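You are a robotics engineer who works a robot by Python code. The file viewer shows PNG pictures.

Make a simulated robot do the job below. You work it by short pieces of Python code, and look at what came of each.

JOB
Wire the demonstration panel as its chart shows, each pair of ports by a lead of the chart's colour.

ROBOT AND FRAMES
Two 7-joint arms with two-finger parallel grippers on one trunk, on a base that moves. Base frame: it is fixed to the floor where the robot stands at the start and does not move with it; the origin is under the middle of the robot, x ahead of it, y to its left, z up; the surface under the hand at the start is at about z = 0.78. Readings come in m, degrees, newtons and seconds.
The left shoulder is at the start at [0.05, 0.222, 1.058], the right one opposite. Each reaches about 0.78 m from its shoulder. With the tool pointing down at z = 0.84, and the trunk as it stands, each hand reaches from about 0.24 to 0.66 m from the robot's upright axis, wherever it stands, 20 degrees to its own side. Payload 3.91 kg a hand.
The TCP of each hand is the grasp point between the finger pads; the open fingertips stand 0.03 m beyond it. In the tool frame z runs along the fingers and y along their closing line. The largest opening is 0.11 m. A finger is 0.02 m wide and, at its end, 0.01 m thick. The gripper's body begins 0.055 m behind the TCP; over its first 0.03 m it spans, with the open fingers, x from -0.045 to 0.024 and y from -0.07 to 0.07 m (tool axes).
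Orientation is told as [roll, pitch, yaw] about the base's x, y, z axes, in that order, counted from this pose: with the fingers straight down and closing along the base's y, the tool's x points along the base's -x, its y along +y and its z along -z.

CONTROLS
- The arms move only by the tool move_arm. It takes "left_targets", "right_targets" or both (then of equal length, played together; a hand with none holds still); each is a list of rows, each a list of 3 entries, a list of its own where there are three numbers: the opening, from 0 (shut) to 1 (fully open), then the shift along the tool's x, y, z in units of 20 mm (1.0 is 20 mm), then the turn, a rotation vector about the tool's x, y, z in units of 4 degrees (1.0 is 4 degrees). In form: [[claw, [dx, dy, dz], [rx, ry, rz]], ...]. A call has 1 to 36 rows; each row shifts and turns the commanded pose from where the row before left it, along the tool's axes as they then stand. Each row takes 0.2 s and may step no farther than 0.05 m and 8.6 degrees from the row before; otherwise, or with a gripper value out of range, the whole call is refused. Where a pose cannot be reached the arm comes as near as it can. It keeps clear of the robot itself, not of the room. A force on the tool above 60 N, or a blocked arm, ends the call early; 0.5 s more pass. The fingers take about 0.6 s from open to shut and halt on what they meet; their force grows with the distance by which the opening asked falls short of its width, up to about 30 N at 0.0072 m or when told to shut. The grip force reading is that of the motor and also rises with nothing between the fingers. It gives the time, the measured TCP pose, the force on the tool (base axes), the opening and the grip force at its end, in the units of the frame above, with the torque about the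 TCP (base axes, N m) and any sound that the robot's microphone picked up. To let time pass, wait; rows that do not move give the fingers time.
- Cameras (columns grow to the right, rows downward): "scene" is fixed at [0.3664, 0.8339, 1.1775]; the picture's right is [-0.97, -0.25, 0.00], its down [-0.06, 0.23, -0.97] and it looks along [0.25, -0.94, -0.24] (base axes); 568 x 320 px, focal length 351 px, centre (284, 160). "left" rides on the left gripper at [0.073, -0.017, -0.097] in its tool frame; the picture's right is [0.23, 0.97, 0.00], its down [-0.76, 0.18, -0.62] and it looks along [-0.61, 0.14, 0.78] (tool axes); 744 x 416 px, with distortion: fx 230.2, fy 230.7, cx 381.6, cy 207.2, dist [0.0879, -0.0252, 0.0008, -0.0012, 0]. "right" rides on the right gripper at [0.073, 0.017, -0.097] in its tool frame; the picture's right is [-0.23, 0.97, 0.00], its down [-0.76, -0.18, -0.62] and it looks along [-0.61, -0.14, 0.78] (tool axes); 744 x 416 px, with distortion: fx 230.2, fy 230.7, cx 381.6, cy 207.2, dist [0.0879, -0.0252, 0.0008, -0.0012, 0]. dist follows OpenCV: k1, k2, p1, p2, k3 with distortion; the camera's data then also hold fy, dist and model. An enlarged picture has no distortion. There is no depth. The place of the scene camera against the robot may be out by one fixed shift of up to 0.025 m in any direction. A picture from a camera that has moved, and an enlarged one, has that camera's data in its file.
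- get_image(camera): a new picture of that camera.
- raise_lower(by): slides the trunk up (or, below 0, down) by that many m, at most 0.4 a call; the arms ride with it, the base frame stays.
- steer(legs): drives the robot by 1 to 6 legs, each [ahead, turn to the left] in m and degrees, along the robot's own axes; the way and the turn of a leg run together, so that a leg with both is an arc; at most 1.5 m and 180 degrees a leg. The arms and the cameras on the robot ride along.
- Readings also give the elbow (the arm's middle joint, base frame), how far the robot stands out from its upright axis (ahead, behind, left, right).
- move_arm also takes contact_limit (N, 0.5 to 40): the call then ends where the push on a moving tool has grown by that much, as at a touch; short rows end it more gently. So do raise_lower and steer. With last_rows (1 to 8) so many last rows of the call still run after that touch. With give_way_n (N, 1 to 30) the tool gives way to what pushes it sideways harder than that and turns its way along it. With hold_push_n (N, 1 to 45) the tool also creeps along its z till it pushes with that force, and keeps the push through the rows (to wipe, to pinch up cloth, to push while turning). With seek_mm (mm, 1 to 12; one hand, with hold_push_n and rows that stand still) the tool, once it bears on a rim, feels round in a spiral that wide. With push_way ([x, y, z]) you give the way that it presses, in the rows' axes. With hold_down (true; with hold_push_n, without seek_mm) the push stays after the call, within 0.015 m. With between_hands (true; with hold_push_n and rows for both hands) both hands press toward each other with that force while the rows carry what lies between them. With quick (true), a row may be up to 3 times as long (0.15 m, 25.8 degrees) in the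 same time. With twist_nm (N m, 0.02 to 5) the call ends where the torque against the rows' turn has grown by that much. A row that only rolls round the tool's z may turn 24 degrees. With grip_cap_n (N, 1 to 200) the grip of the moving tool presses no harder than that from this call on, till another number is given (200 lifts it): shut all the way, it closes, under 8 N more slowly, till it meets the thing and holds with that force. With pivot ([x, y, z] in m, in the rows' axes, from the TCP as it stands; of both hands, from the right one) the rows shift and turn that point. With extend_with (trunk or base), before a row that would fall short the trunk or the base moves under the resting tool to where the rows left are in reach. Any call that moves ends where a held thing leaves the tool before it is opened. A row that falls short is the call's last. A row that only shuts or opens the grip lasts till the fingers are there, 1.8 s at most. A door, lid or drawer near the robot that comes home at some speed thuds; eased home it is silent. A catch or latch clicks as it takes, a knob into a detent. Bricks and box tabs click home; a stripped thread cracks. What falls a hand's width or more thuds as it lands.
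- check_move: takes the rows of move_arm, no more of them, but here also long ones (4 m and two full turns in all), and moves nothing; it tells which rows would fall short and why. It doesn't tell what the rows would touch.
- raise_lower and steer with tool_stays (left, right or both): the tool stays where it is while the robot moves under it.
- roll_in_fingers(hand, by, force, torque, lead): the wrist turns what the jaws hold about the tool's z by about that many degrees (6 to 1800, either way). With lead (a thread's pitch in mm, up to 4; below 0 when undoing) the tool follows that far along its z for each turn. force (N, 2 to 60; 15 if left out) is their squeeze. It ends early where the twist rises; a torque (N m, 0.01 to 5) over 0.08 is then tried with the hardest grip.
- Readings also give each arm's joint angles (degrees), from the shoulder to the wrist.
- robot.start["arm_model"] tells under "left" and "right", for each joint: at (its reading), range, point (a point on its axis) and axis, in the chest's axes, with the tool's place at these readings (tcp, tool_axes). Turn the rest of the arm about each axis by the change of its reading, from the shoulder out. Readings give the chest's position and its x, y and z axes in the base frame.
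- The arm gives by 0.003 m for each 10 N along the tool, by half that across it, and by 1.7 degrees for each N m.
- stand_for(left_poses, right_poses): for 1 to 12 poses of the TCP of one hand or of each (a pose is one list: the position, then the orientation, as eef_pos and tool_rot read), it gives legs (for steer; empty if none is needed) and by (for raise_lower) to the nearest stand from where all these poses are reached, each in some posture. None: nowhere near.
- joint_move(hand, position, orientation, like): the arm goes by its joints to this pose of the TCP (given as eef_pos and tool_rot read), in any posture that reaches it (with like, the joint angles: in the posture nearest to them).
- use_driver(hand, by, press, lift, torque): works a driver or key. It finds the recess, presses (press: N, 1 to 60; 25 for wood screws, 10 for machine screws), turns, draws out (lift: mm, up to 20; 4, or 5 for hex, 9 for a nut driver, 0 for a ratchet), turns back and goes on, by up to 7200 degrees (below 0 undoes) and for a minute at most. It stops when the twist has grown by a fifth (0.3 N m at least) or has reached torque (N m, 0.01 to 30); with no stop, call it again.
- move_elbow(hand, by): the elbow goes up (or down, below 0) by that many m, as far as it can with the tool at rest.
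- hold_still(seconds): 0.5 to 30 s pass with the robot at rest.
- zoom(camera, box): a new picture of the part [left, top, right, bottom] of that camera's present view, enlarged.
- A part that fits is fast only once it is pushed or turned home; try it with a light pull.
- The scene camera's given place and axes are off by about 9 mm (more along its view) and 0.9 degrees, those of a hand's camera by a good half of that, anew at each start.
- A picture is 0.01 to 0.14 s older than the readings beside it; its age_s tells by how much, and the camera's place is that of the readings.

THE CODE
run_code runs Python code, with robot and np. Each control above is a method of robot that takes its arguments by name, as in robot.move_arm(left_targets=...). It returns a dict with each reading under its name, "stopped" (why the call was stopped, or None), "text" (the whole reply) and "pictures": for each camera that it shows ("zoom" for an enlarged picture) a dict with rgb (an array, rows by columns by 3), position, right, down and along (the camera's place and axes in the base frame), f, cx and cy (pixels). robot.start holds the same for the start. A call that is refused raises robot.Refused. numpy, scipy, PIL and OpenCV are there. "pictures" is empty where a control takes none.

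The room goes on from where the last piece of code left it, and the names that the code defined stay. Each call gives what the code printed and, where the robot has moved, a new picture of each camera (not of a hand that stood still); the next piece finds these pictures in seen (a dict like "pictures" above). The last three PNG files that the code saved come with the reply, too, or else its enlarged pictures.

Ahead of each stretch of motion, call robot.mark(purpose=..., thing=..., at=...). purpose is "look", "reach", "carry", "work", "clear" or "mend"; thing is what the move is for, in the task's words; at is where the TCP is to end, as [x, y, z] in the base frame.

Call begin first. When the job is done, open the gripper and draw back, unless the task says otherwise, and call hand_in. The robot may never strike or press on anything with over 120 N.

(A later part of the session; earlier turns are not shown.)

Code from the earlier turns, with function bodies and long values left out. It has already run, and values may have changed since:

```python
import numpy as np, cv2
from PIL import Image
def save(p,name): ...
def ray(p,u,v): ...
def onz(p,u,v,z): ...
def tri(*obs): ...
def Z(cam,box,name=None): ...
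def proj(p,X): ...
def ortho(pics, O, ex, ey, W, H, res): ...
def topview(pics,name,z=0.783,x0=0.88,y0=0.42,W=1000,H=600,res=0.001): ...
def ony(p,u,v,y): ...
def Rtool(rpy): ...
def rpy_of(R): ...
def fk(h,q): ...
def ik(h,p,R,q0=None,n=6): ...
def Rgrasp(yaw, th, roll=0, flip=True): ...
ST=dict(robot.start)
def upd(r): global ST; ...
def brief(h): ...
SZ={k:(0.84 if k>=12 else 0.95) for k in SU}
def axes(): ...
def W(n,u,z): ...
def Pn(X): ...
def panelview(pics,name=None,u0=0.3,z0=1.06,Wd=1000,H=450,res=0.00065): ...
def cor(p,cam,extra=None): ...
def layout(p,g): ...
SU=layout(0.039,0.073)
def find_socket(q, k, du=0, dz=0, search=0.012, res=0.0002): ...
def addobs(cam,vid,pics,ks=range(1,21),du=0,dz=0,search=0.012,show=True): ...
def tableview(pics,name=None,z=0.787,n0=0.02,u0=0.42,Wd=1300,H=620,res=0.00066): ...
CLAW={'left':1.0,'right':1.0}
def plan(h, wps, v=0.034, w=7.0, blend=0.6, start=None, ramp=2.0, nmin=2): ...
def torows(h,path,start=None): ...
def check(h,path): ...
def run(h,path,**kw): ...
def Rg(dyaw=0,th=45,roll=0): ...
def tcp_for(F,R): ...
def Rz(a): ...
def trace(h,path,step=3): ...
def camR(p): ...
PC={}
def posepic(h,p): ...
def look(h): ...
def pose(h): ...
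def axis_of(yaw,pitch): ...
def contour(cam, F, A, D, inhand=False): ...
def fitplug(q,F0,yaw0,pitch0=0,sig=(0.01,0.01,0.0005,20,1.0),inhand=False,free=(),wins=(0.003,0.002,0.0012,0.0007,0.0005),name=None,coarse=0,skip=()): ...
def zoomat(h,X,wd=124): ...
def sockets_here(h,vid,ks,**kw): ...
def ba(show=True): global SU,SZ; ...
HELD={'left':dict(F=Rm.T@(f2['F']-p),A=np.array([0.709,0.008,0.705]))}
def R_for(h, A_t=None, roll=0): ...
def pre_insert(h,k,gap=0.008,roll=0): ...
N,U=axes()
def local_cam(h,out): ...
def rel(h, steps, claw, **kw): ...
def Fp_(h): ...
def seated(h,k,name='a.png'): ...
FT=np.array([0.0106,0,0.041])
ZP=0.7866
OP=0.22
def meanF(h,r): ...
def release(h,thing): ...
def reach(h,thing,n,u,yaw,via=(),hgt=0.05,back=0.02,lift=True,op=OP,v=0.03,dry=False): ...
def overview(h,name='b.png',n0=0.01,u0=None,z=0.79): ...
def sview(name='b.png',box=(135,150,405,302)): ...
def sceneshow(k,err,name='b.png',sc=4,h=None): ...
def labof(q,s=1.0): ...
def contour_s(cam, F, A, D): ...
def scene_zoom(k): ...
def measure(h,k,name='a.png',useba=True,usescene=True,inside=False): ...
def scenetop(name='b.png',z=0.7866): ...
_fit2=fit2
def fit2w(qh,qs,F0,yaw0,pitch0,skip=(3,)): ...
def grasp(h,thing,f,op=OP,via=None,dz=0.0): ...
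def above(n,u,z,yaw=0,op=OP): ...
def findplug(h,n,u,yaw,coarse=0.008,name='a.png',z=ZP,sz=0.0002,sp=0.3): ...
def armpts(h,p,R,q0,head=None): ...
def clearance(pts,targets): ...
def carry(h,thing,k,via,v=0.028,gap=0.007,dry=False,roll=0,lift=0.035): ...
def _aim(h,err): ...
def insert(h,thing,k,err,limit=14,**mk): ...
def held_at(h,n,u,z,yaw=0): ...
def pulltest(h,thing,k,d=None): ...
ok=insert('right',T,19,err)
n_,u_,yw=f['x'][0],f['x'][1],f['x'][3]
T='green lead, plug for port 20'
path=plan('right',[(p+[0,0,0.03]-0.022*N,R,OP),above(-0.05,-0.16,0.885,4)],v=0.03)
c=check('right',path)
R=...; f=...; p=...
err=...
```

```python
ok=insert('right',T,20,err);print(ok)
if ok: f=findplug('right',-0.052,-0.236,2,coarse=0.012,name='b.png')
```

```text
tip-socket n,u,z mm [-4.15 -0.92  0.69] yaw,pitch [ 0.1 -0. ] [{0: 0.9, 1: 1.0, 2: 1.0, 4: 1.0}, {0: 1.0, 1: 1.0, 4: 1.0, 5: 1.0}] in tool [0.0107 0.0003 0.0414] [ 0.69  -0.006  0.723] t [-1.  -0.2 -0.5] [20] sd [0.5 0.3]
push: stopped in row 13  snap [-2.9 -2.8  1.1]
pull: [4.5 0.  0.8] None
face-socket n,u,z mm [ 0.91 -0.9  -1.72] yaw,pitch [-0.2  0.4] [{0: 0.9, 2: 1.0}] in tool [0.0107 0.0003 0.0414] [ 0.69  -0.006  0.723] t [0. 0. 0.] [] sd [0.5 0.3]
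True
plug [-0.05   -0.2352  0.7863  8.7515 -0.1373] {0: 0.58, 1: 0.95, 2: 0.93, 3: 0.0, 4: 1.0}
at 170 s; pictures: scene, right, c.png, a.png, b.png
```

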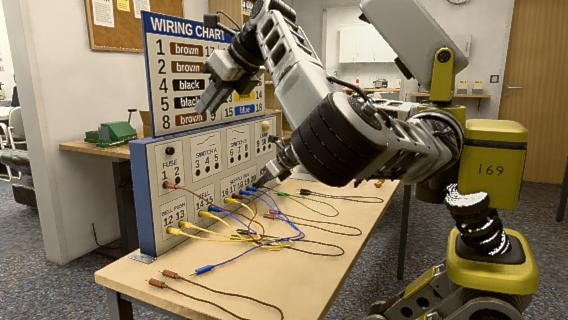

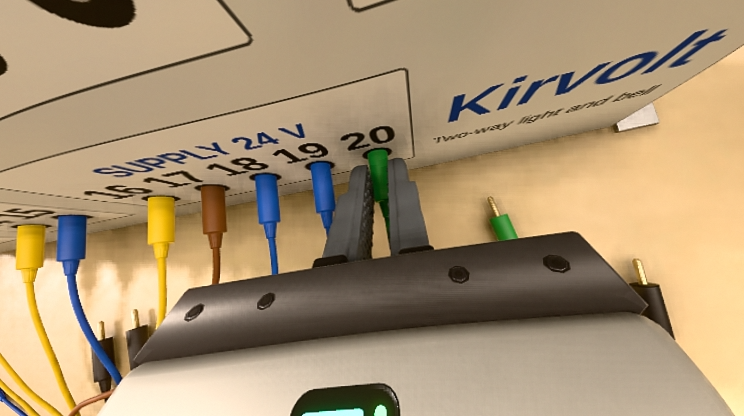

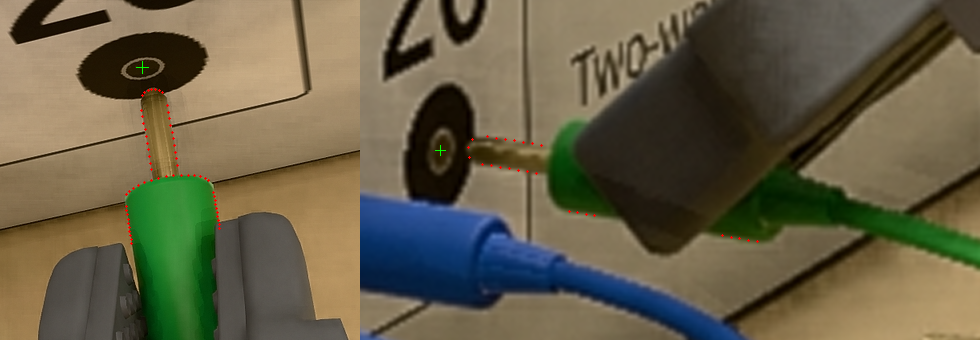

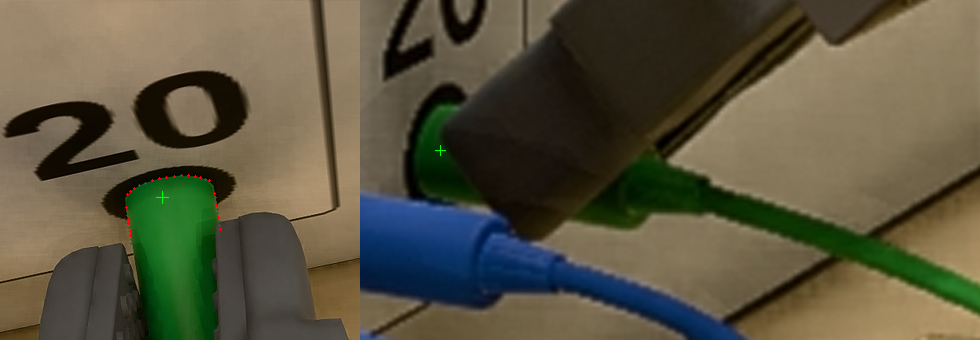

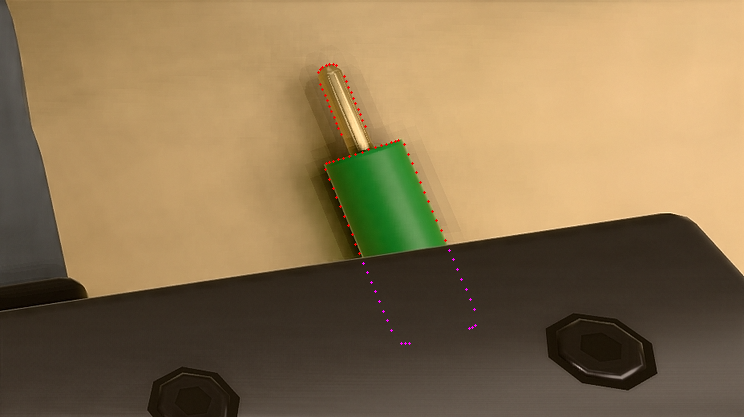

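```python
n_,u_,yw=f['x'][0],f['x'][1],f['x'][3]
release('right','green lead, port 20');T='green lead, plug for port 11'
if reach('right',T,n_,u_,yw,via=[above(-0.045,-0.21,0.868,yw/2)],hgt=0.055,back=0.0):
    f=findplug('right',n_,u_,yw,coarse=0.004)
    look('left');Z('left',[420,170,640,320],'b.png')
```

```text
right t 173.1 pos [0.6339, -0.2785, 0.8645] rot [0.1, 44.9, 176.5] F [0.5, 0.0, 0.0] open 0.0243 grip 0.1 q [99.8, 47.6, -113.5, 120.0, -139.6, 58.1, 82.8] stopped None
plug [-0.0501 -0.2342  0.7864  9.1912  0.1543] {0: 1.0, 1: 1.0, 2: 1.0, 3: 1.0, 4: 1.0}
at 173 s; pictures: scene, right, a.png, b.png
```

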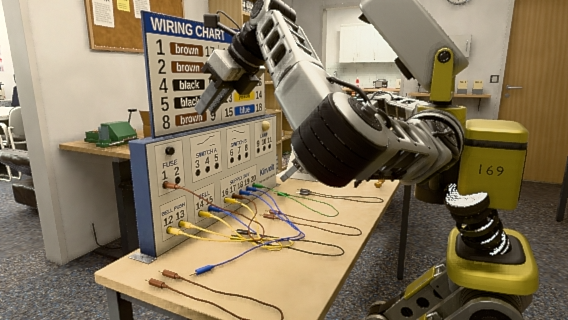

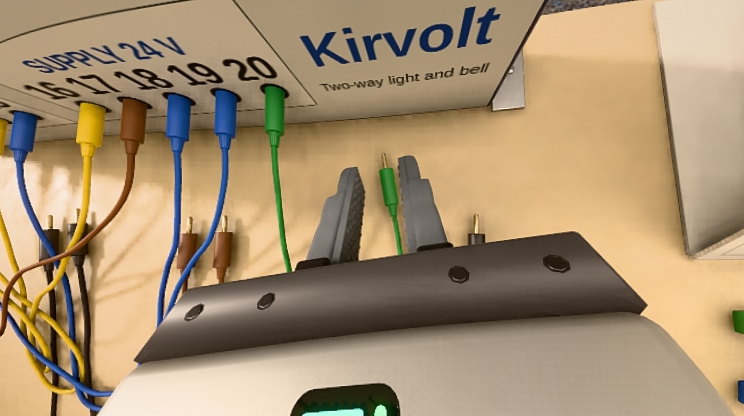

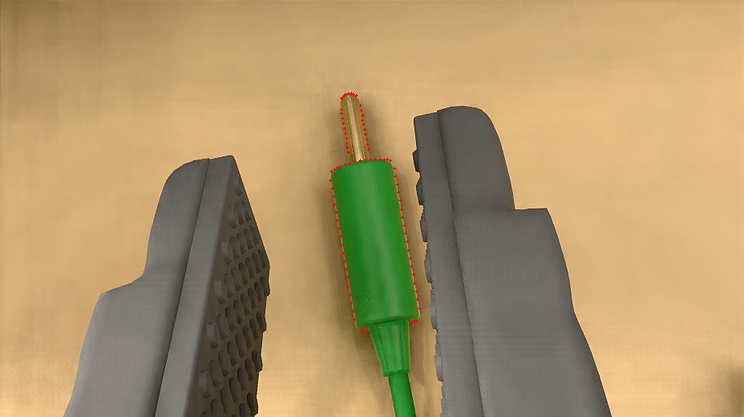

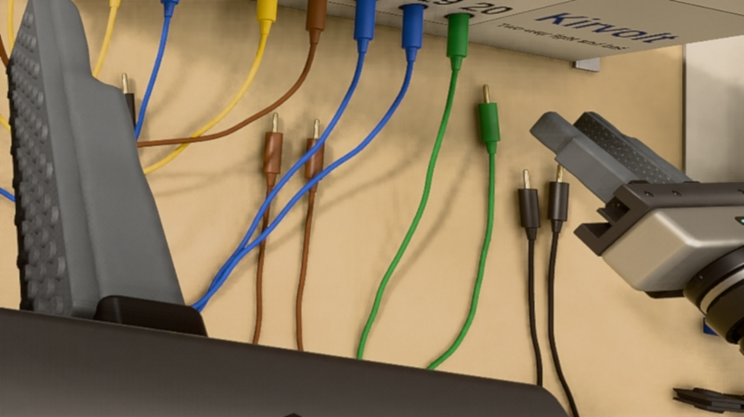

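```python
if grasp('right',T,f):
    HELD['right']['A'][1]*=0.5
    if carry('right',T,11,[(-0.062,-0.262,0.925,3)],v=0.028):
        err=measure('right',11)
```

```text
right t 175.1 pos [0.6381, -0.2766, 0.8071] rot [0.0, 45.0, 177.0] F [1.0, 1.1, 0.1] open 0.0116 grip 30.4 q [91.4, 44.9, -115.3, 115.4, -149.8, 55.1, 87.6] stopped None
held [0.0106 0.0005 0.041 ] [ 0.709 -0.003  0.706] [{0: 0.8, 1: 1.0, 2: 1.0, 4: 1.0}]
right t 177.8 pos [0.6596, -0.3132, 0.969] rot [-0.4, 44.8, 167.8] F [-0.6, -0.9, -0.2] open 0.0116 grip 30.5 q [112.4, 47.4, -108.1, 113.1, -119.5, 65.2, 74.2] stopped None
tip-socket n,u,z mm [-5.74  1.26  1.72] yaw,pitch [-0.1 -0.7] [{0: 0.9, 1: 1.0, 2: 1.0, 4: 0.7}, {0: 1.0, 1: 1.0, 4: 0.7, 5: 1.0}] in tool [0.011  0.0004 0.0401] [0.702 0.003 0.712] t [-0.5 -0.3  0.7] [8, 9, 10, 11] sd [0.4 0.4]
at 178 s; pictures: scene, right, c.png, a.png
```

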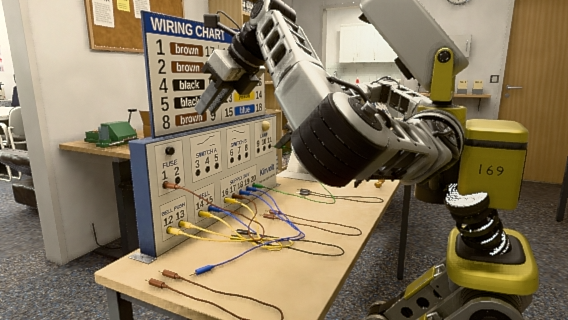

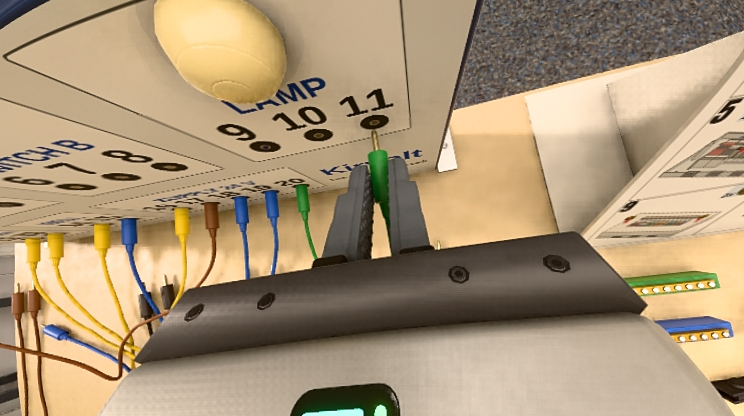

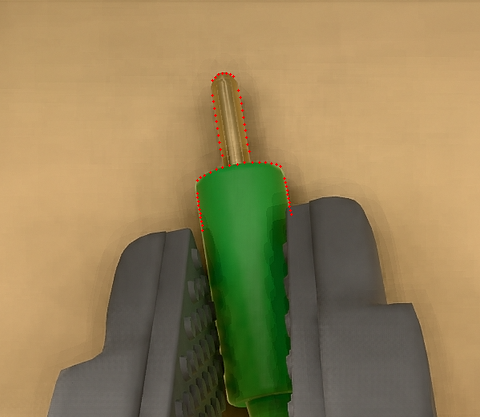

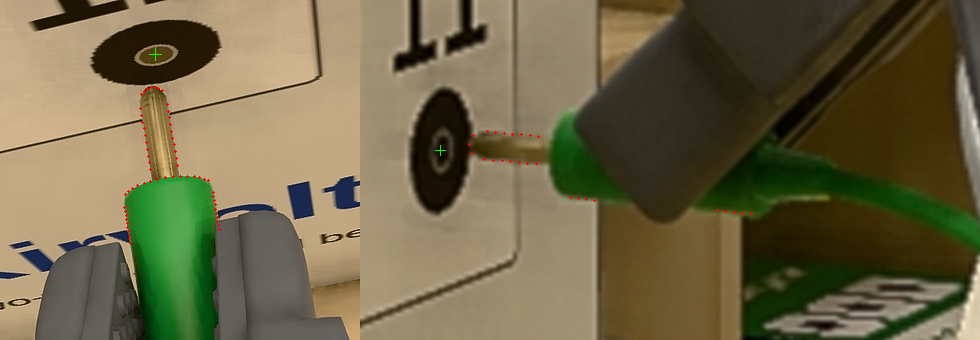

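```python
ok=insert('right',T,11,err);print(ok)
Z('scene',[235,95,330,185],'b.png');
```

```text
tip-socket n,u,z mm [-3.33 -0.67  0.77] yaw,pitch [-0.  -0.6] [{0: 0.9, 1: 1.0, 2: 1.0, 4: 1.0}, {0: 1.0, 1: 1.0, 4: 1.0, 5: 1.0}] in tool [0.0109 0.0004 0.0402] [0.704 0.003 0.71 ] t [-0.5 -0.6 -0.6] [8, 9, 10, 11] sd [0.4 0.4]
push: stopped in row 13  snap [-3.4 -1.3  2.1]
pull: [5.2 0.6 1.5] None
face-socket n,u,z mm [ 0.29 -0.11 -0.04] yaw,pitch [ 0.1 -0. ] [{0: 0.9, 2: 1.0}] in tool [0.0109 0.0004 0.0402] [0.704 0.003 0.71 ] t [-0.5 -0.   0.5] [8, 9, 10] sd [0.4 0.3]
True
at 183 s; pictures: scene, right, c.png, a.png, b.png
```

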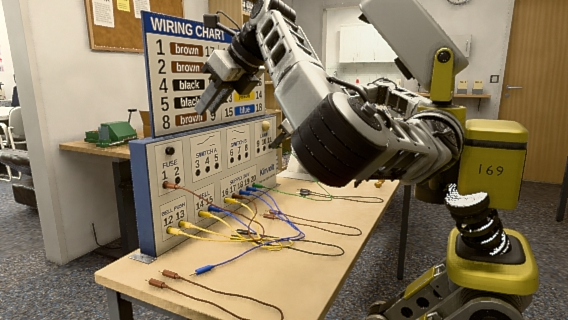

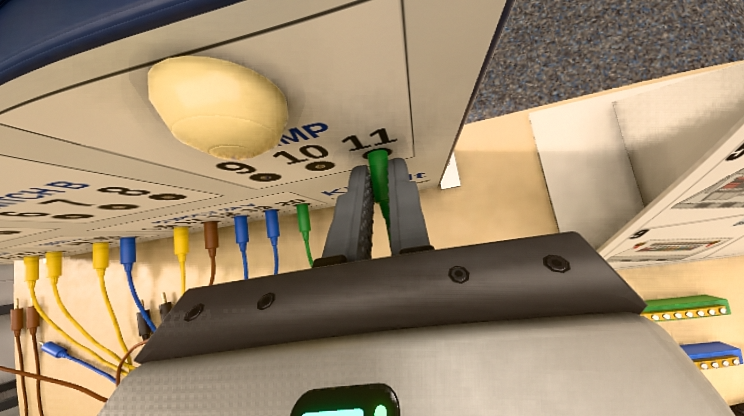

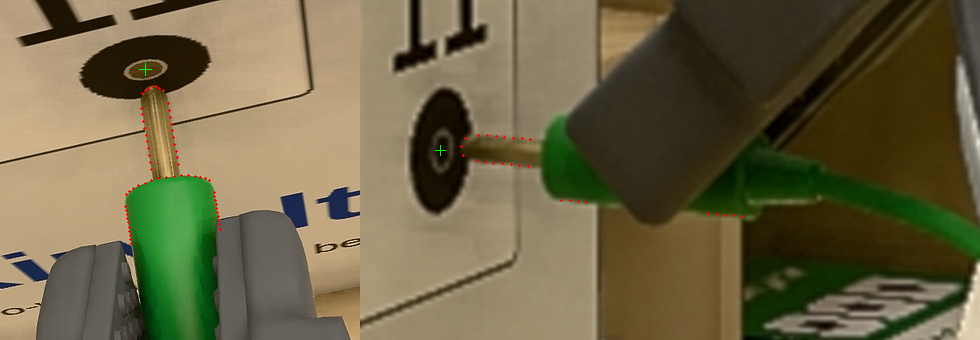

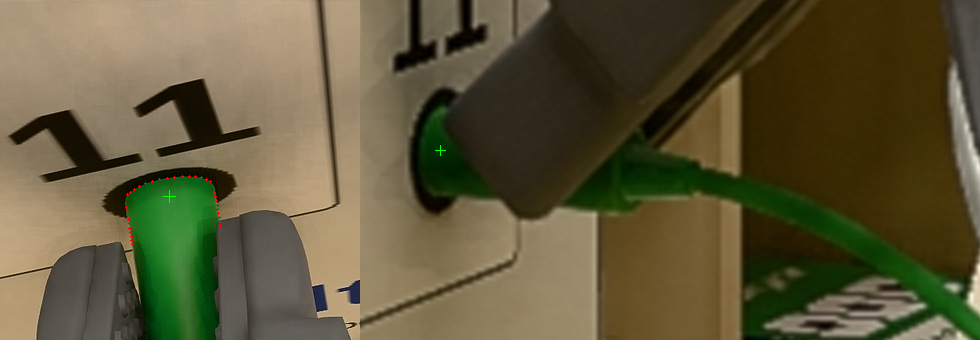

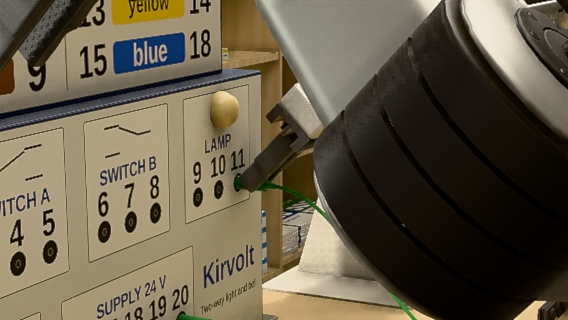

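```python
look('right');X=Pn(onz(cor(PC['right'],'right'),42,348,ZP));print(X)
f=findplug('right',X[0],X[1],58,coarse=0.012,name='a.png')
scenetop('b.png');
zq=Z('scene',[150,170,310,280],'c.png')
```

```text
[-0.1305  0.2943  0.7866]
plug [-0.1283  0.2845  0.7863 66.2634 -0.5232] {0: 0.97, 1: 0.85, 2: 1.0, 3: 1.0, 4: 1.0}
at 183 s; pictures: a.png, b.png, c.png
```

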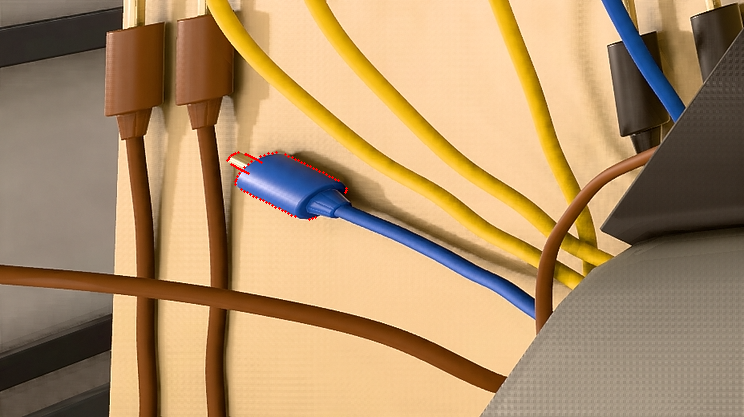

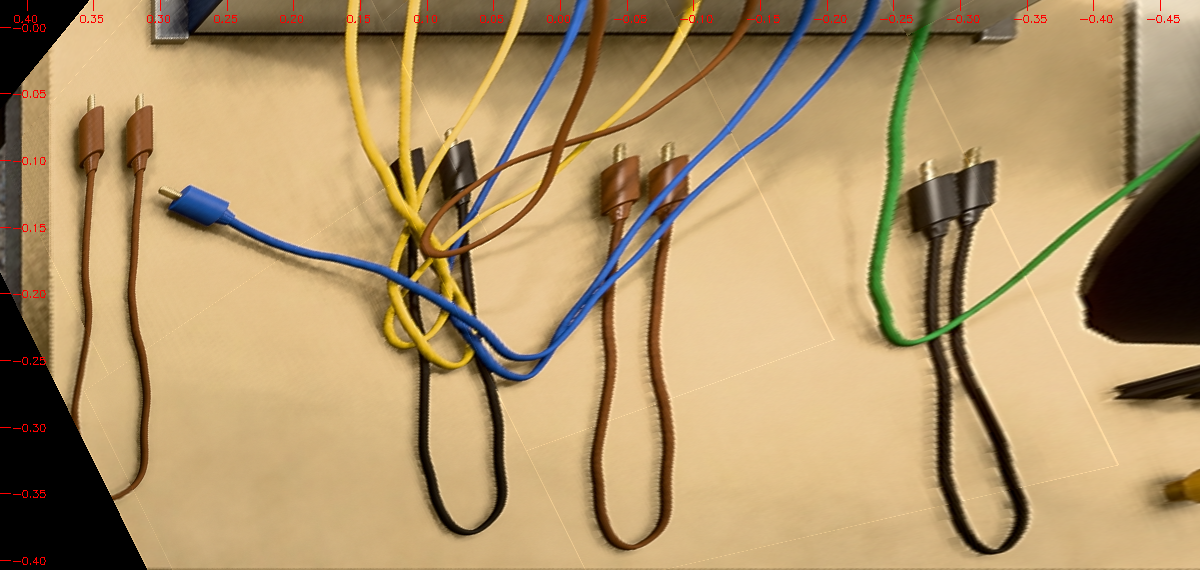

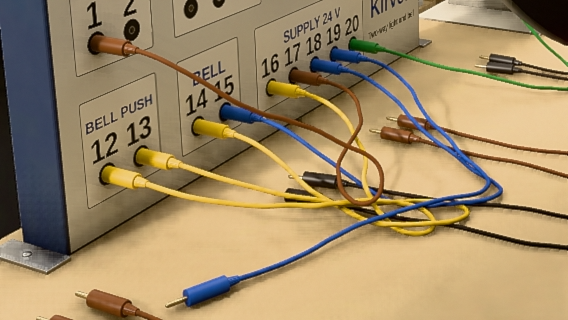

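```python
def run2(pL,pR):
    n=max(len(pL),len(pR));pL=pL+[pL[-1]]*(n-len(pL));pR=pR+[pR[-1]]*(n-len(pR))
    rl,rr=torows('left',pL),torows('right',pR)
    c=robot.check_move(left_targets=rl[:36],right_targets=rr[:36])['text']
    if 'every row' not in c: print(c);return False
    for i in range(0,n,36):
        r=upd(robot.move_arm(left_targets=rl[i:i+36],right_targets=rr[i:i+36]))
        if r['stopped']: print('STOPPED',r['stopped']);return False
    CLAW['left']=rl[-1][0];CLAW['right']=rr[-1][0];brief('left');brief('right');return True
def turned(f,yaw):
    C=f['F']-0.022*f['A'];A=axis_of(yaw,0);x=f['x'].copy();F=C+0.022*A;x[:3]=Pn(F);x[3]=yaw;return dict(F=F,A=A,x=x)
T='blue lead, plug for port 10';g=turned(f,58);n_,u_,yw=g['x'][0],g['x'][1],58
Rt=Rg(yw);pre=tcp_for(W(n_,u_,ZP+0.06),Rt);HELD['left']=dict(F=FT.copy(),A=np.array([0.707,0,0.707]))
pathL=plan('left',[above(-0.165,0.285,0.98,35,0.26),(pre,Rt,0.26)],v=0.035)
test=plan('left',[above(-0.165,0.285,0.98,35),(tcp_for(W(n_,u_,ZP),Rt),Rt,0),above(-0.13,0.2,1.0,30),above(-0.1,-0.05,1.02),above(-0.05,-0.225,0.96),above(0.008,SU[10],SZ[10])],v=0.045,w=8.4)
rows=torows('left',test[::2]+[test[-1]]);print(robot.check_move(left_targets=rows)['text'])
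trace('left',test,4)
```

```text
left hand would fall short: row 13, 14, 15 (row 13: the arm would meet the other arm; short by 0.056 m and 0.0 degrees; the last pose is in reach with the trunk moved by 0.15 m; with extend_with the robot looks for a place from which the rows are in reach)
[-0.166  0.252  1.133] 0.0 [118.  77. -75. 118. -94.  91.  41.] [-0.46  0.42  1.1 ]
[-0.19   0.262  1.014] 0.0 [ 110.   79.  -89.  136. -117.   99.   83.] [-0.46  0.43  1.08]
[-0.156  0.254  0.85 ] 0.0 [  93.   61. -109.  124. -138.   98.  120.] [-0.37  0.39  1.06]
[-0.155  0.21   0.936] 0.0 [ 110.   59. -110.  130. -125.   99.  111.] [-0.37  0.38  1.11]
[-0.152  0.096  1.029] 0.0 [ 124.   45. -103.  128. -108.   93.  100.] [-0.35  0.33  1.18]
[-0.128 -0.078  1.031] 0.0 [ 123.   17. -101.  110. -106.   81.   97.] [-0.29  0.21  1.21]
[-0.068 -0.223  0.978] 0.0 [ 107.  -11.  -99.   72. -116.   80.   89.] [-0.26  0.06  1.14]
[-0.028 -0.232  0.966] 0.0 [ 103.  -15.  -99.   59. -117.   75.   81.] [-0.26  0.04  1.12]
at 183 s; pictures: scene
```

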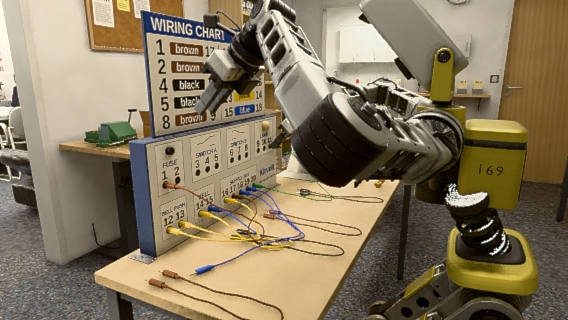

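```python
release('right','green lead, port 11')
p,R=pose('right');parkR=(W(-0.19,-0.44,1.10),Rg(0,45),OP)
pathR=plan('right',[(p+[0,0,0.03]-0.03*N,R,OP),parkR],v=0.026)
pathL=plan('left',[above(-0.165,0.285,0.98,35,0.26),(pre,Rt,0.26)],v=0.033)
robot.mark(purpose='reach',thing=T,at=pre.round(3).tolist())
if run2(pathL,pathR):
    f=findplug('left',f['x'][0],f['x'][1],f['x'][3],coarse=0.004);sview(box=(135,130,400,290))
```

```text
left t 186.6 pos [0.6837, 0.2139, 0.8682] rot [0.0, 45.1, -134.0] F [-0.4, -0.2, 0.1] open 0.0283 grip 0.1 q [102.0, 56.5, -115.0, 120.5, -129.5, 99.1, 124.0] stopped None
right t 186.6 pos [0.4918, -0.4486, 1.1031] rot [0.0, 44.5, 168.0] F [0.0, 0.2, 0.3] open 0.0247 grip 0.2 q [133.7, 84.7, -93.7, 123.2, -92.0, 86.0, 37.9] stopped None
plug [-0.1274  0.2868  0.7863 65.9985  0.0666] {0: 0.67, 1: 0.55, 2: 1.0, 3: 0.67, 4: 0.86}
at 187 s; pictures: scene, right, left, a.png, b.png
```

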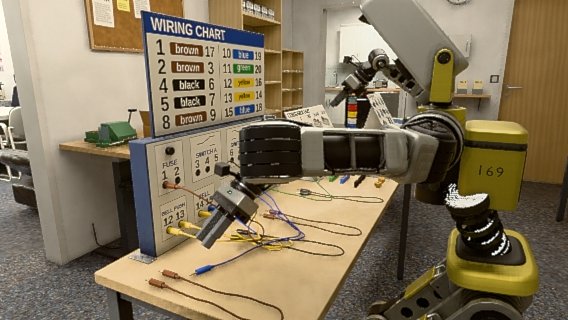

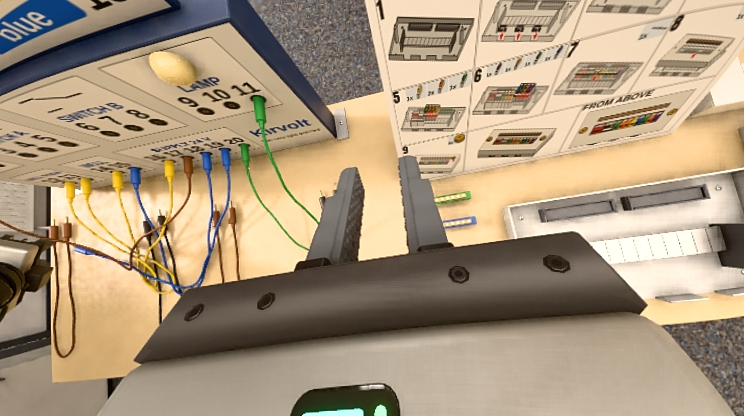

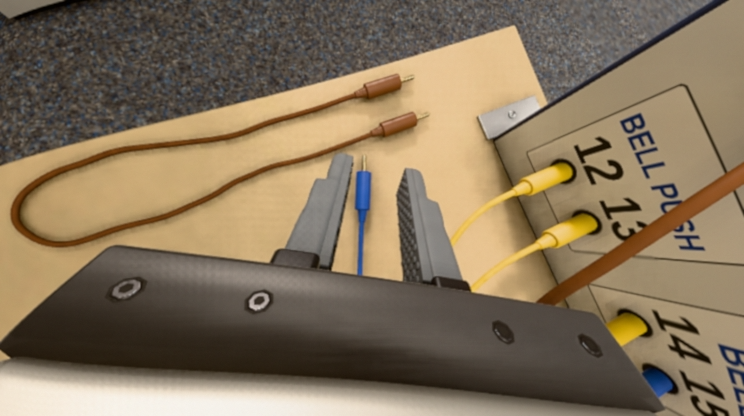

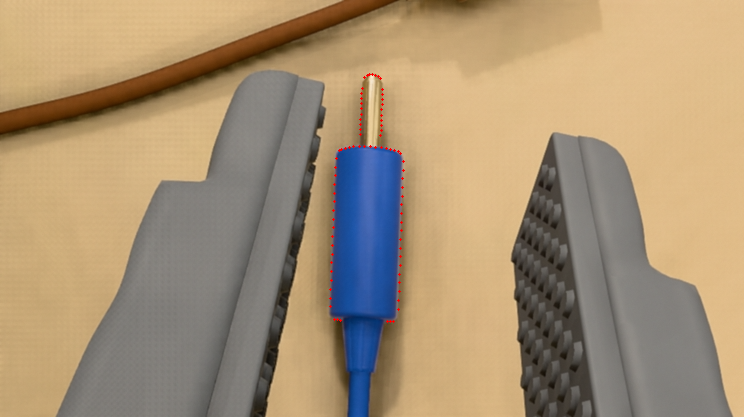

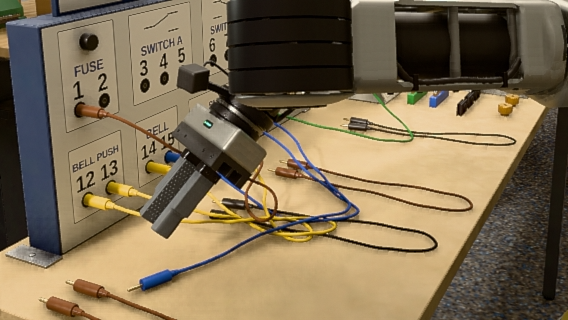

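```python
if grasp('left',T,turned(f,59),op=0.26):
    HELD['left']['A'][1]=np.clip(HELD['left']['A'][1],-0.01,0.01)
    if carry('left',T,10,[(-0.135,0.275,0.93,52),(-0.135,0.19,1.02,28),(-0.11,-0.02,1.035,5),(-0.07,-0.2,0.985)],v=0.034):
        err=measure('left',10);look('right');Z('right',[40,70,360,320],'b.png')
```

```text
left t 188.7 pos [0.6841, 0.2182, 0.8099] rot [0.1, 45.1, -133.0] F [0.4, 0.3, -0.3] open 0.0114 grip 30.2 q [93.7, 54.2, -117.9, 116.5, -136.0, 94.7, 129.7] stopped None
held [0.0102 0.     0.0418] [ 0.703 -0.015  0.711] [{0: 1.0, 1: 1.0, 2: 1.0, 4: 0.7}]
left t 194.5 pos [0.6657, -0.2755, 0.9693] rot [0.2, 45.5, 167.7] F [-0.2, 1.0, -0.8] open 0.0115 grip 30.2 q [105.6, -13.3, -100.4, 68.7, -116.6, 77.6, 88.0] stopped None
tip-socket n,u,z mm [-5.98 -0.99  1.18] yaw,pitch [-0.2  0.8] [{0: 0.8, 1: 1.0, 2: 1.0, 4: 0.9}, {0: 1.0, 1: 1.0, 4: 1.0, 5: 1.0}] in tool [ 0.0099 -0.      0.0424] [ 0.711 -0.004  0.704] t [ 0.5 -0.4  0.7] [7, 8, 9, 10] sd [0.5 0.3]
at 194 s; pictures: scene, left, c.png, a.png, b.png
```

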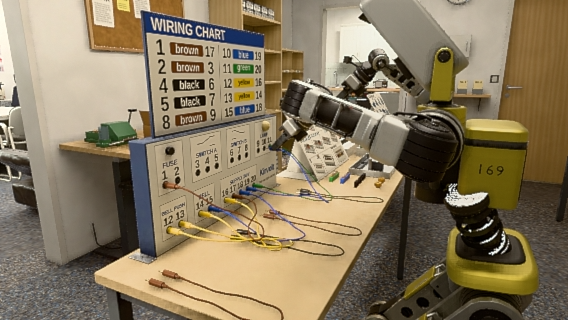

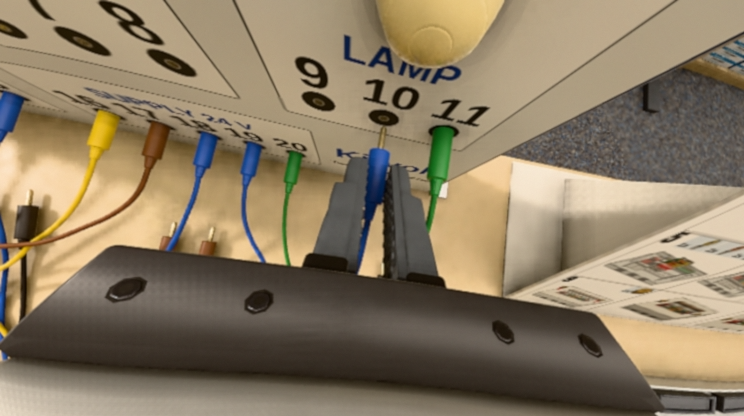

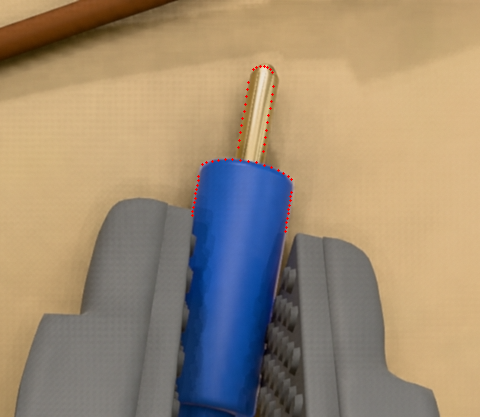

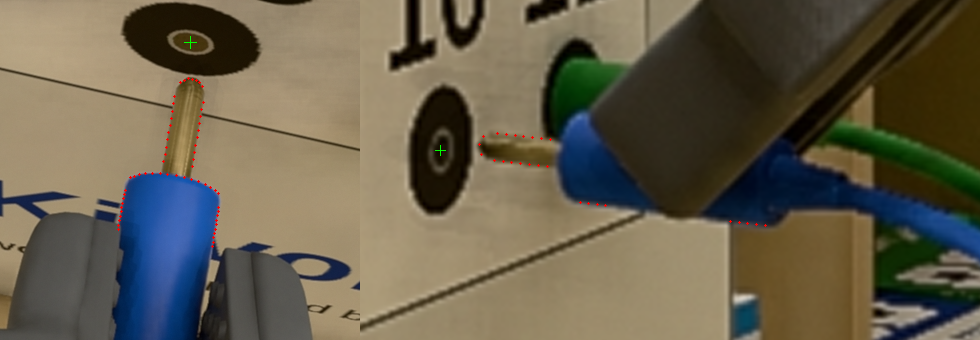

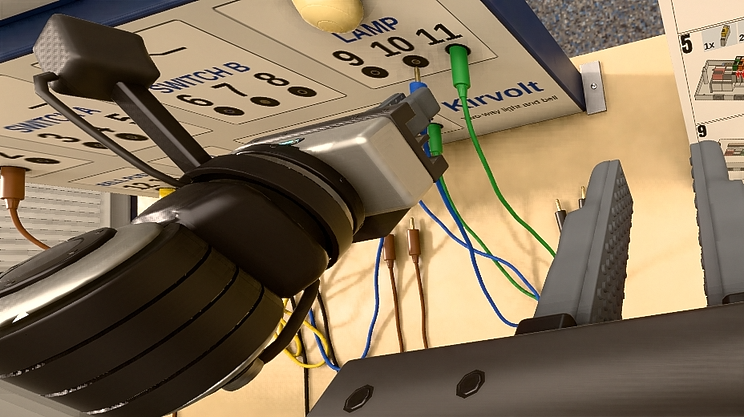

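```python
ok=insert('left',T,10,err);print(ok)
scenetop('b.png');
```

```text
tip-socket n,u,z mm [-3.83  0.84  1.05] yaw,pitch [-0.1  1. ] [{0: 0.9, 1: 1.0, 2: 1.0, 4: 1.0}, {0: 1.0, 1: 1.0, 4: 1.0, 5: 1.0}] in tool [ 0.0101 -0.      0.0422] [ 0.713 -0.006  0.702] t [0.4 0.7 0.4] [7, 8, 9, 10] sd [0.5 0.3]
push: stopped in row 13  snap [-2.3  0.1  2.4]
pull: [ 1.5 -2.1  0.4] None
face-socket n,u,z mm [ 0.06 -0.11 -0.87] yaw,pitch [-0.4  1.2] [{0: 0.9, 2: 1.0}] in tool [ 0.0101 -0.      0.0422] [ 0.713 -0.006  0.702] t [ 0.3  0.1 -0. ] [7, 8, 9] sd [0.4 0.4]
True
at 199 s; pictures: scene, left, c.png, a.png, b.png
```

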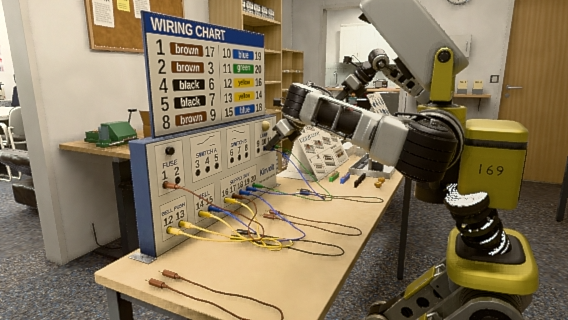

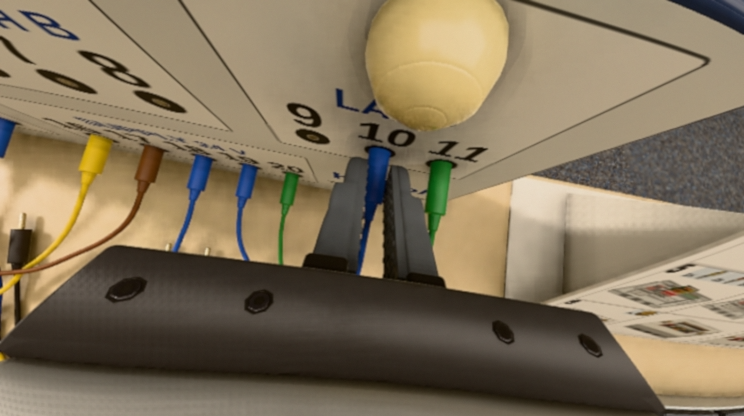

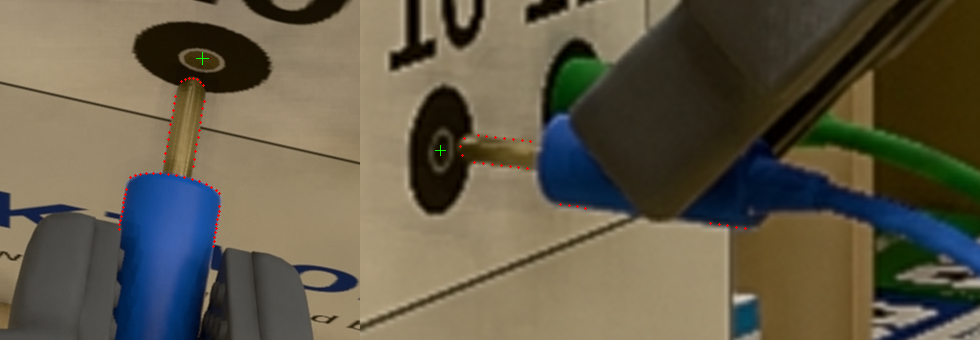

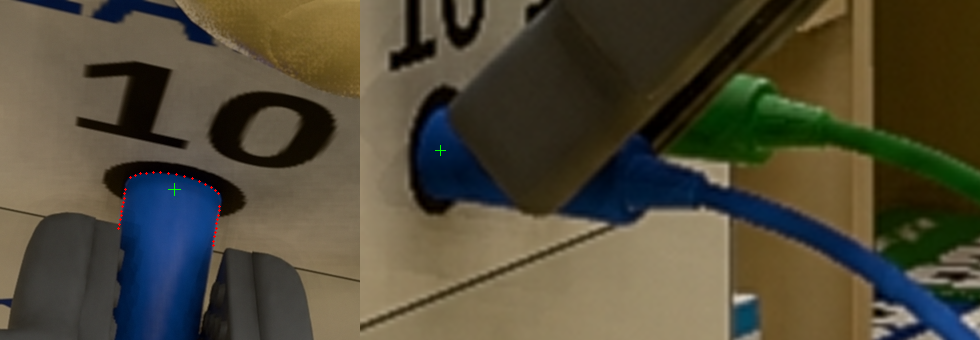

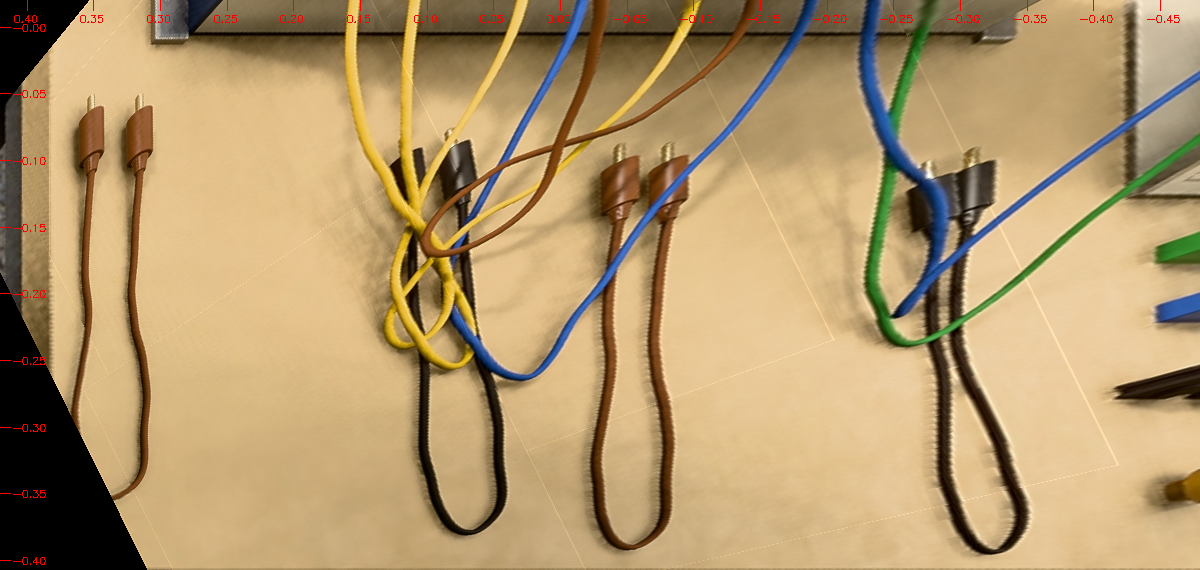

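```python
f=findplug('right',-0.102,-0.08,0,coarse=0.006,name=None);n_,u_,yw=f['x'][0],f['x'][1],f['x'][3]
release('left','blue lead, port 10');T='brown lead, plug for port 9'
if reach('left',T,n_,u_-0.014,yw,via=[above(-0.075,-0.14,0.95)],hgt=0.062,back=0.0):
    f=findplug('left',n_,u_,yw,coarse=0.003)
    zA=Z('left',[230,70,520,290],'b.png');zB=Z('scene',[215,180,320,240],'c.png')
```

```text
plug [-0.1027 -0.0798  0.7865  2.0829  0.46  ] {0: 0.39, 1: 1.0, 2: 0.87, 3: 0.83, 4: 1.0}
left t 202.3 pos [0.6163, -0.1258, 0.8703] rot [0.3, 45.0, 170.4] F [-1.1, 0.0, -0.1] open 0.0246 grip 0.2 q [101.4, 9.7, -110.4, 112.3, -130.2, 83.6, 114.0] stopped None
plug [-0.1043 -0.0796  0.7864  0.2658  0.1811] {0: 0.64, 1: 0.15, 2: 0.33, 3: 0.0, 4: 1.0}
at 202 s; pictures: scene, left, a.png, b.png, c.png
```

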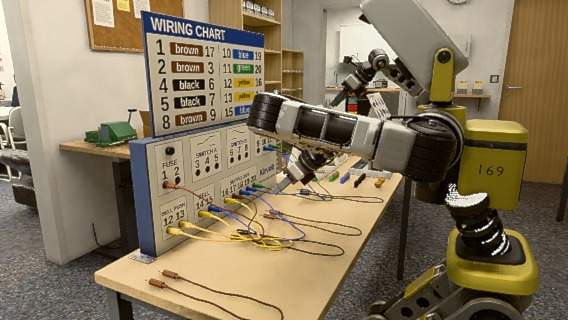

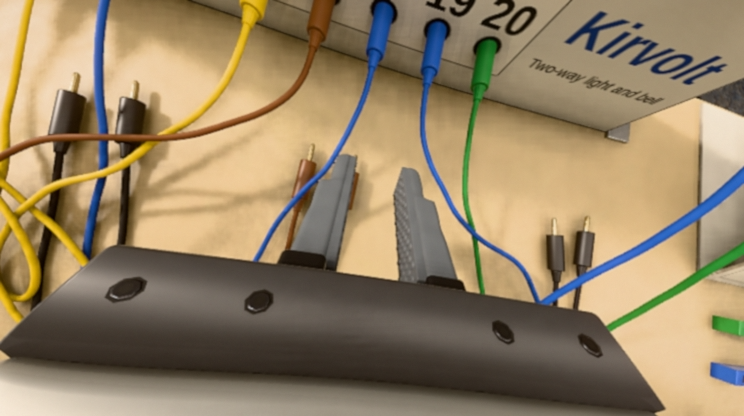

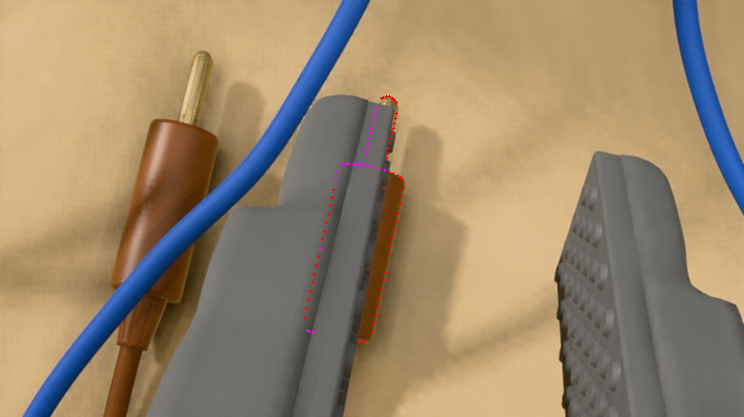

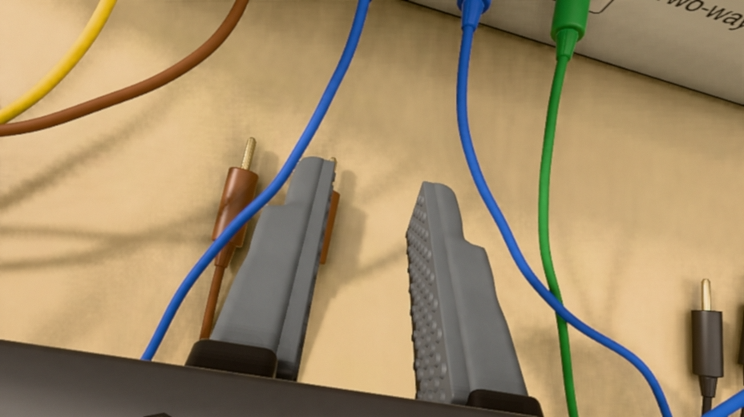

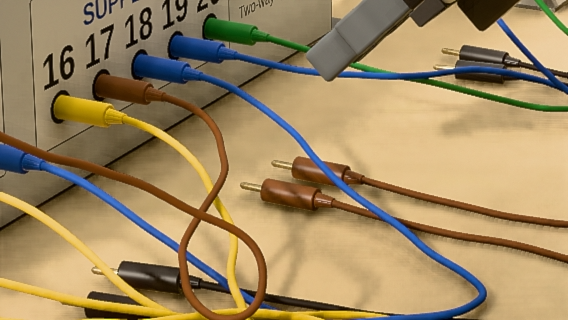

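```python
def tricable(qa,pa,qb,pb):
    pb=np.array(pb,float);s=np.r_[0,np.cumsum(np.linalg.norm(np.diff(pb,axis=0),axis=1))];ss=np.linspace(0,s[-1],300)
    D=np.c_[np.interp(ss,s,pb[:,0]),np.interp(ss,s,pb[:,1])];out=[]
    for a in pa:
        o,d=ray(qa,*a);ts=np.linspace((1.0-o[2])/d[2] if o[2]>1.0 else 0.03,(0.778-o[2])/d[2],400);X=o+ts[:,None]*d;uv=proj(qb,X)
        dd=np.linalg.norm(uv[:,None]-D[None],axis=2).min(1);j=dd.argmin();out.append(np.r_[Pn(X[j]),dd[j]])
    return np.array(out)
print(tricable(cor(zA,'left'),[(362,5),(345,62),(312,130),(280,183),(240,220),(200,268),(170,312),(148,357)],cor(zB,'scene'),[(200,76),(240,92),(280,122),(310,155),(345,187),(390,220),(425,250),(470,277),(483,298)]).round(3))
print(tricable(cor(zA,'left'),[(465,45),(462,110),(478,180),(510,245),(550,300),(600,338),(645,375)],cor(zB,'scene'),[(240,58),(290,68),(350,74),(420,76),(490,73),(540,78),(568,86)]).round(3))
fL=findplug('left',-0.102,-0.044,0,coarse=0.004,name=None)
```

```text
[[-0.045 -0.078  0.832  0.645]
 [-0.066 -0.077  0.828  0.483]
 [-0.091 -0.07   0.82   0.494]
 [-0.112 -0.063  0.812  0.494]
 [-0.129 -0.051  0.808  0.194]
 [-0.149 -0.04   0.803  0.12 ]
 [-0.168 -0.032  0.798  0.375]
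 [-0.187 -0.027  0.792  0.598]]
[[-0.048 -0.119  0.831  0.34 ]
 [-0.072 -0.123  0.828  0.568]
 [-0.096 -0.135  0.826  0.472]
 [-0.117 -0.154  0.821  0.354]
 [-0.133 -0.176  0.816  0.169]
 [-0.144 -0.205  0.81   0.47 ]
 [-0.155 -0.233  0.803  0.402]]
plug [-0.1046 -0.0438  0.7864  0.633   0.2211] {0: 0.94, 1: 0.5, 2: 1.0, 3: 0.83, 4: 1.0}
at 202 s; pictures: 758_zoom.png
```

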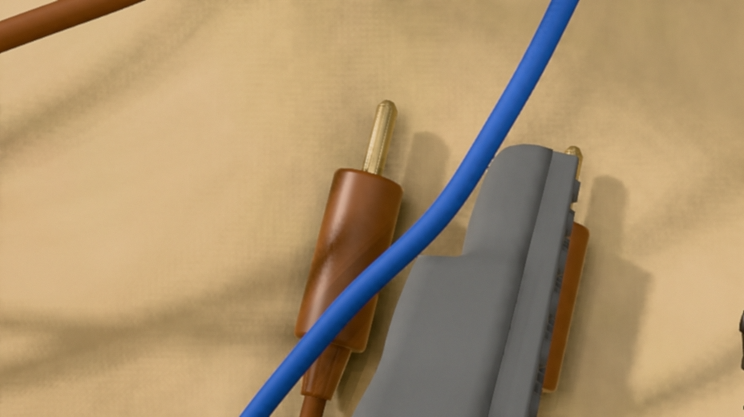

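```python
def mk(n,u,yaw): return dict(F=W(n,u,ZP),A=axis_of(yaw,0),x=np.array([n,u,ZP,yaw,0]))
def grasp(h,thing,f,op=OP,via=None,dz=0.0,v=0.018,blend=0.6):
    yaw=f['x'][3];R=Rg(yaw);F=f['F'].copy();F[2]=0.4*F[2]+0.6*ZP+dz;g=tcp_for(F,R)
    robot.mark(purpose='reach',thing=thing,at=g.round(3).tolist())
    wps=(via if via is not None else [(g+[0,0,0.022],R,op)])+[(g,R,op)]
    path=plan(h,wps,v=v,blend=blend)+[(g,R,op),(g,R,0.0)]
    run(h,path);brief(h);N,U=axes()
    look(h);p,Rm=posepic(h,PC[h]);F0=p+Rm@FT;zz=zoomat(h,F0-0.004*f['A'],165)
    f2=_fit2(cor(zz,h),None,F0,yaw,0,sig=(.004,.002,.0008,3,0.6),wins=(0.003,0.002,0.0014,0.001,0.0007,0.0005))
    Image.fromarray(f2['ims'][0][:,130:610]).save('c.png')
    A=Rm.T@f2['A'];A[1]=np.clip(A[1]*0.6,-0.012,0.012);HELD[h]=dict(F=Rm.T@(f2['F']-p),A=A);print('held',HELD[h]['F'].round(4),HELD[h]['A'].round(3),f2['inl'])
    ok=0.0095<ST[h+'_opening']<0.0128 and np.linalg.norm(HELD[h]['F']-FT)<0.005 and f2['inl'][0][2]>0.6
    if not ok: print('GRASP DOUBTFUL')
    return ok
n_,u_,yw=-0.1043,-0.0797,1.0
if grasp('left',T,mk(n_,u_,yw),via=[above(n_,u_-0.013,ZP+0.021,yw),above(n_,u_,ZP+0.015,yw)],v=0.011,blend=0.3):
    if carry('left',T,9,[(-0.104,-0.088,0.83),(-0.095,-0.11,0.9),(-0.07,-0.175,0.955)],lift=0):
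        err=measure('left',9);look('right');Z('right',[40,70,360,320],'b.png')
```

```text
left t 204.9 pos [0.6169, -0.11, 0.808] rot [-0.4, 44.8, 168.9] F [0.3, 0.3, -0.2] open 0.0111 grip 30.4 q [95.5, 10.3, -117.5, 111.8, -139.1, 80.3, 117.7] stopped None
held [0.0114 0.0003 0.0425] [0.706 0.005 0.708] [{0: 1.0, 1: 0.7, 2: 0.9, 4: 1.0}]
left t 208.3 pos [0.6739, -0.2346, 0.967] rot [0.3, 45.0, 168.8] F [-0.2, 0.8, -0.9] open 0.0111 grip 30.5 q [106.2, -5.5, -100.6, 78.3, -117.2, 78.7, 90.6] stopped None
tip-socket n,u,z mm [-5.72  1.14  0.55] yaw,pitch [ 0.2 -0.7] [{0: 1.0, 1: 1.0, 2: 1.0, 4: 0.6}, {0: 1.0, 1: 1.0, 4: 0.7, 5: 1.0}] in tool [0.0115 0.0001 0.0419] [0.699 0.007 0.715] t [-0.1  0.5  0. ] [6, 7, 8, 9] sd [0.3 0.3]
at 208 s; pictures: scene, left, c.png, a.png, b.png
```

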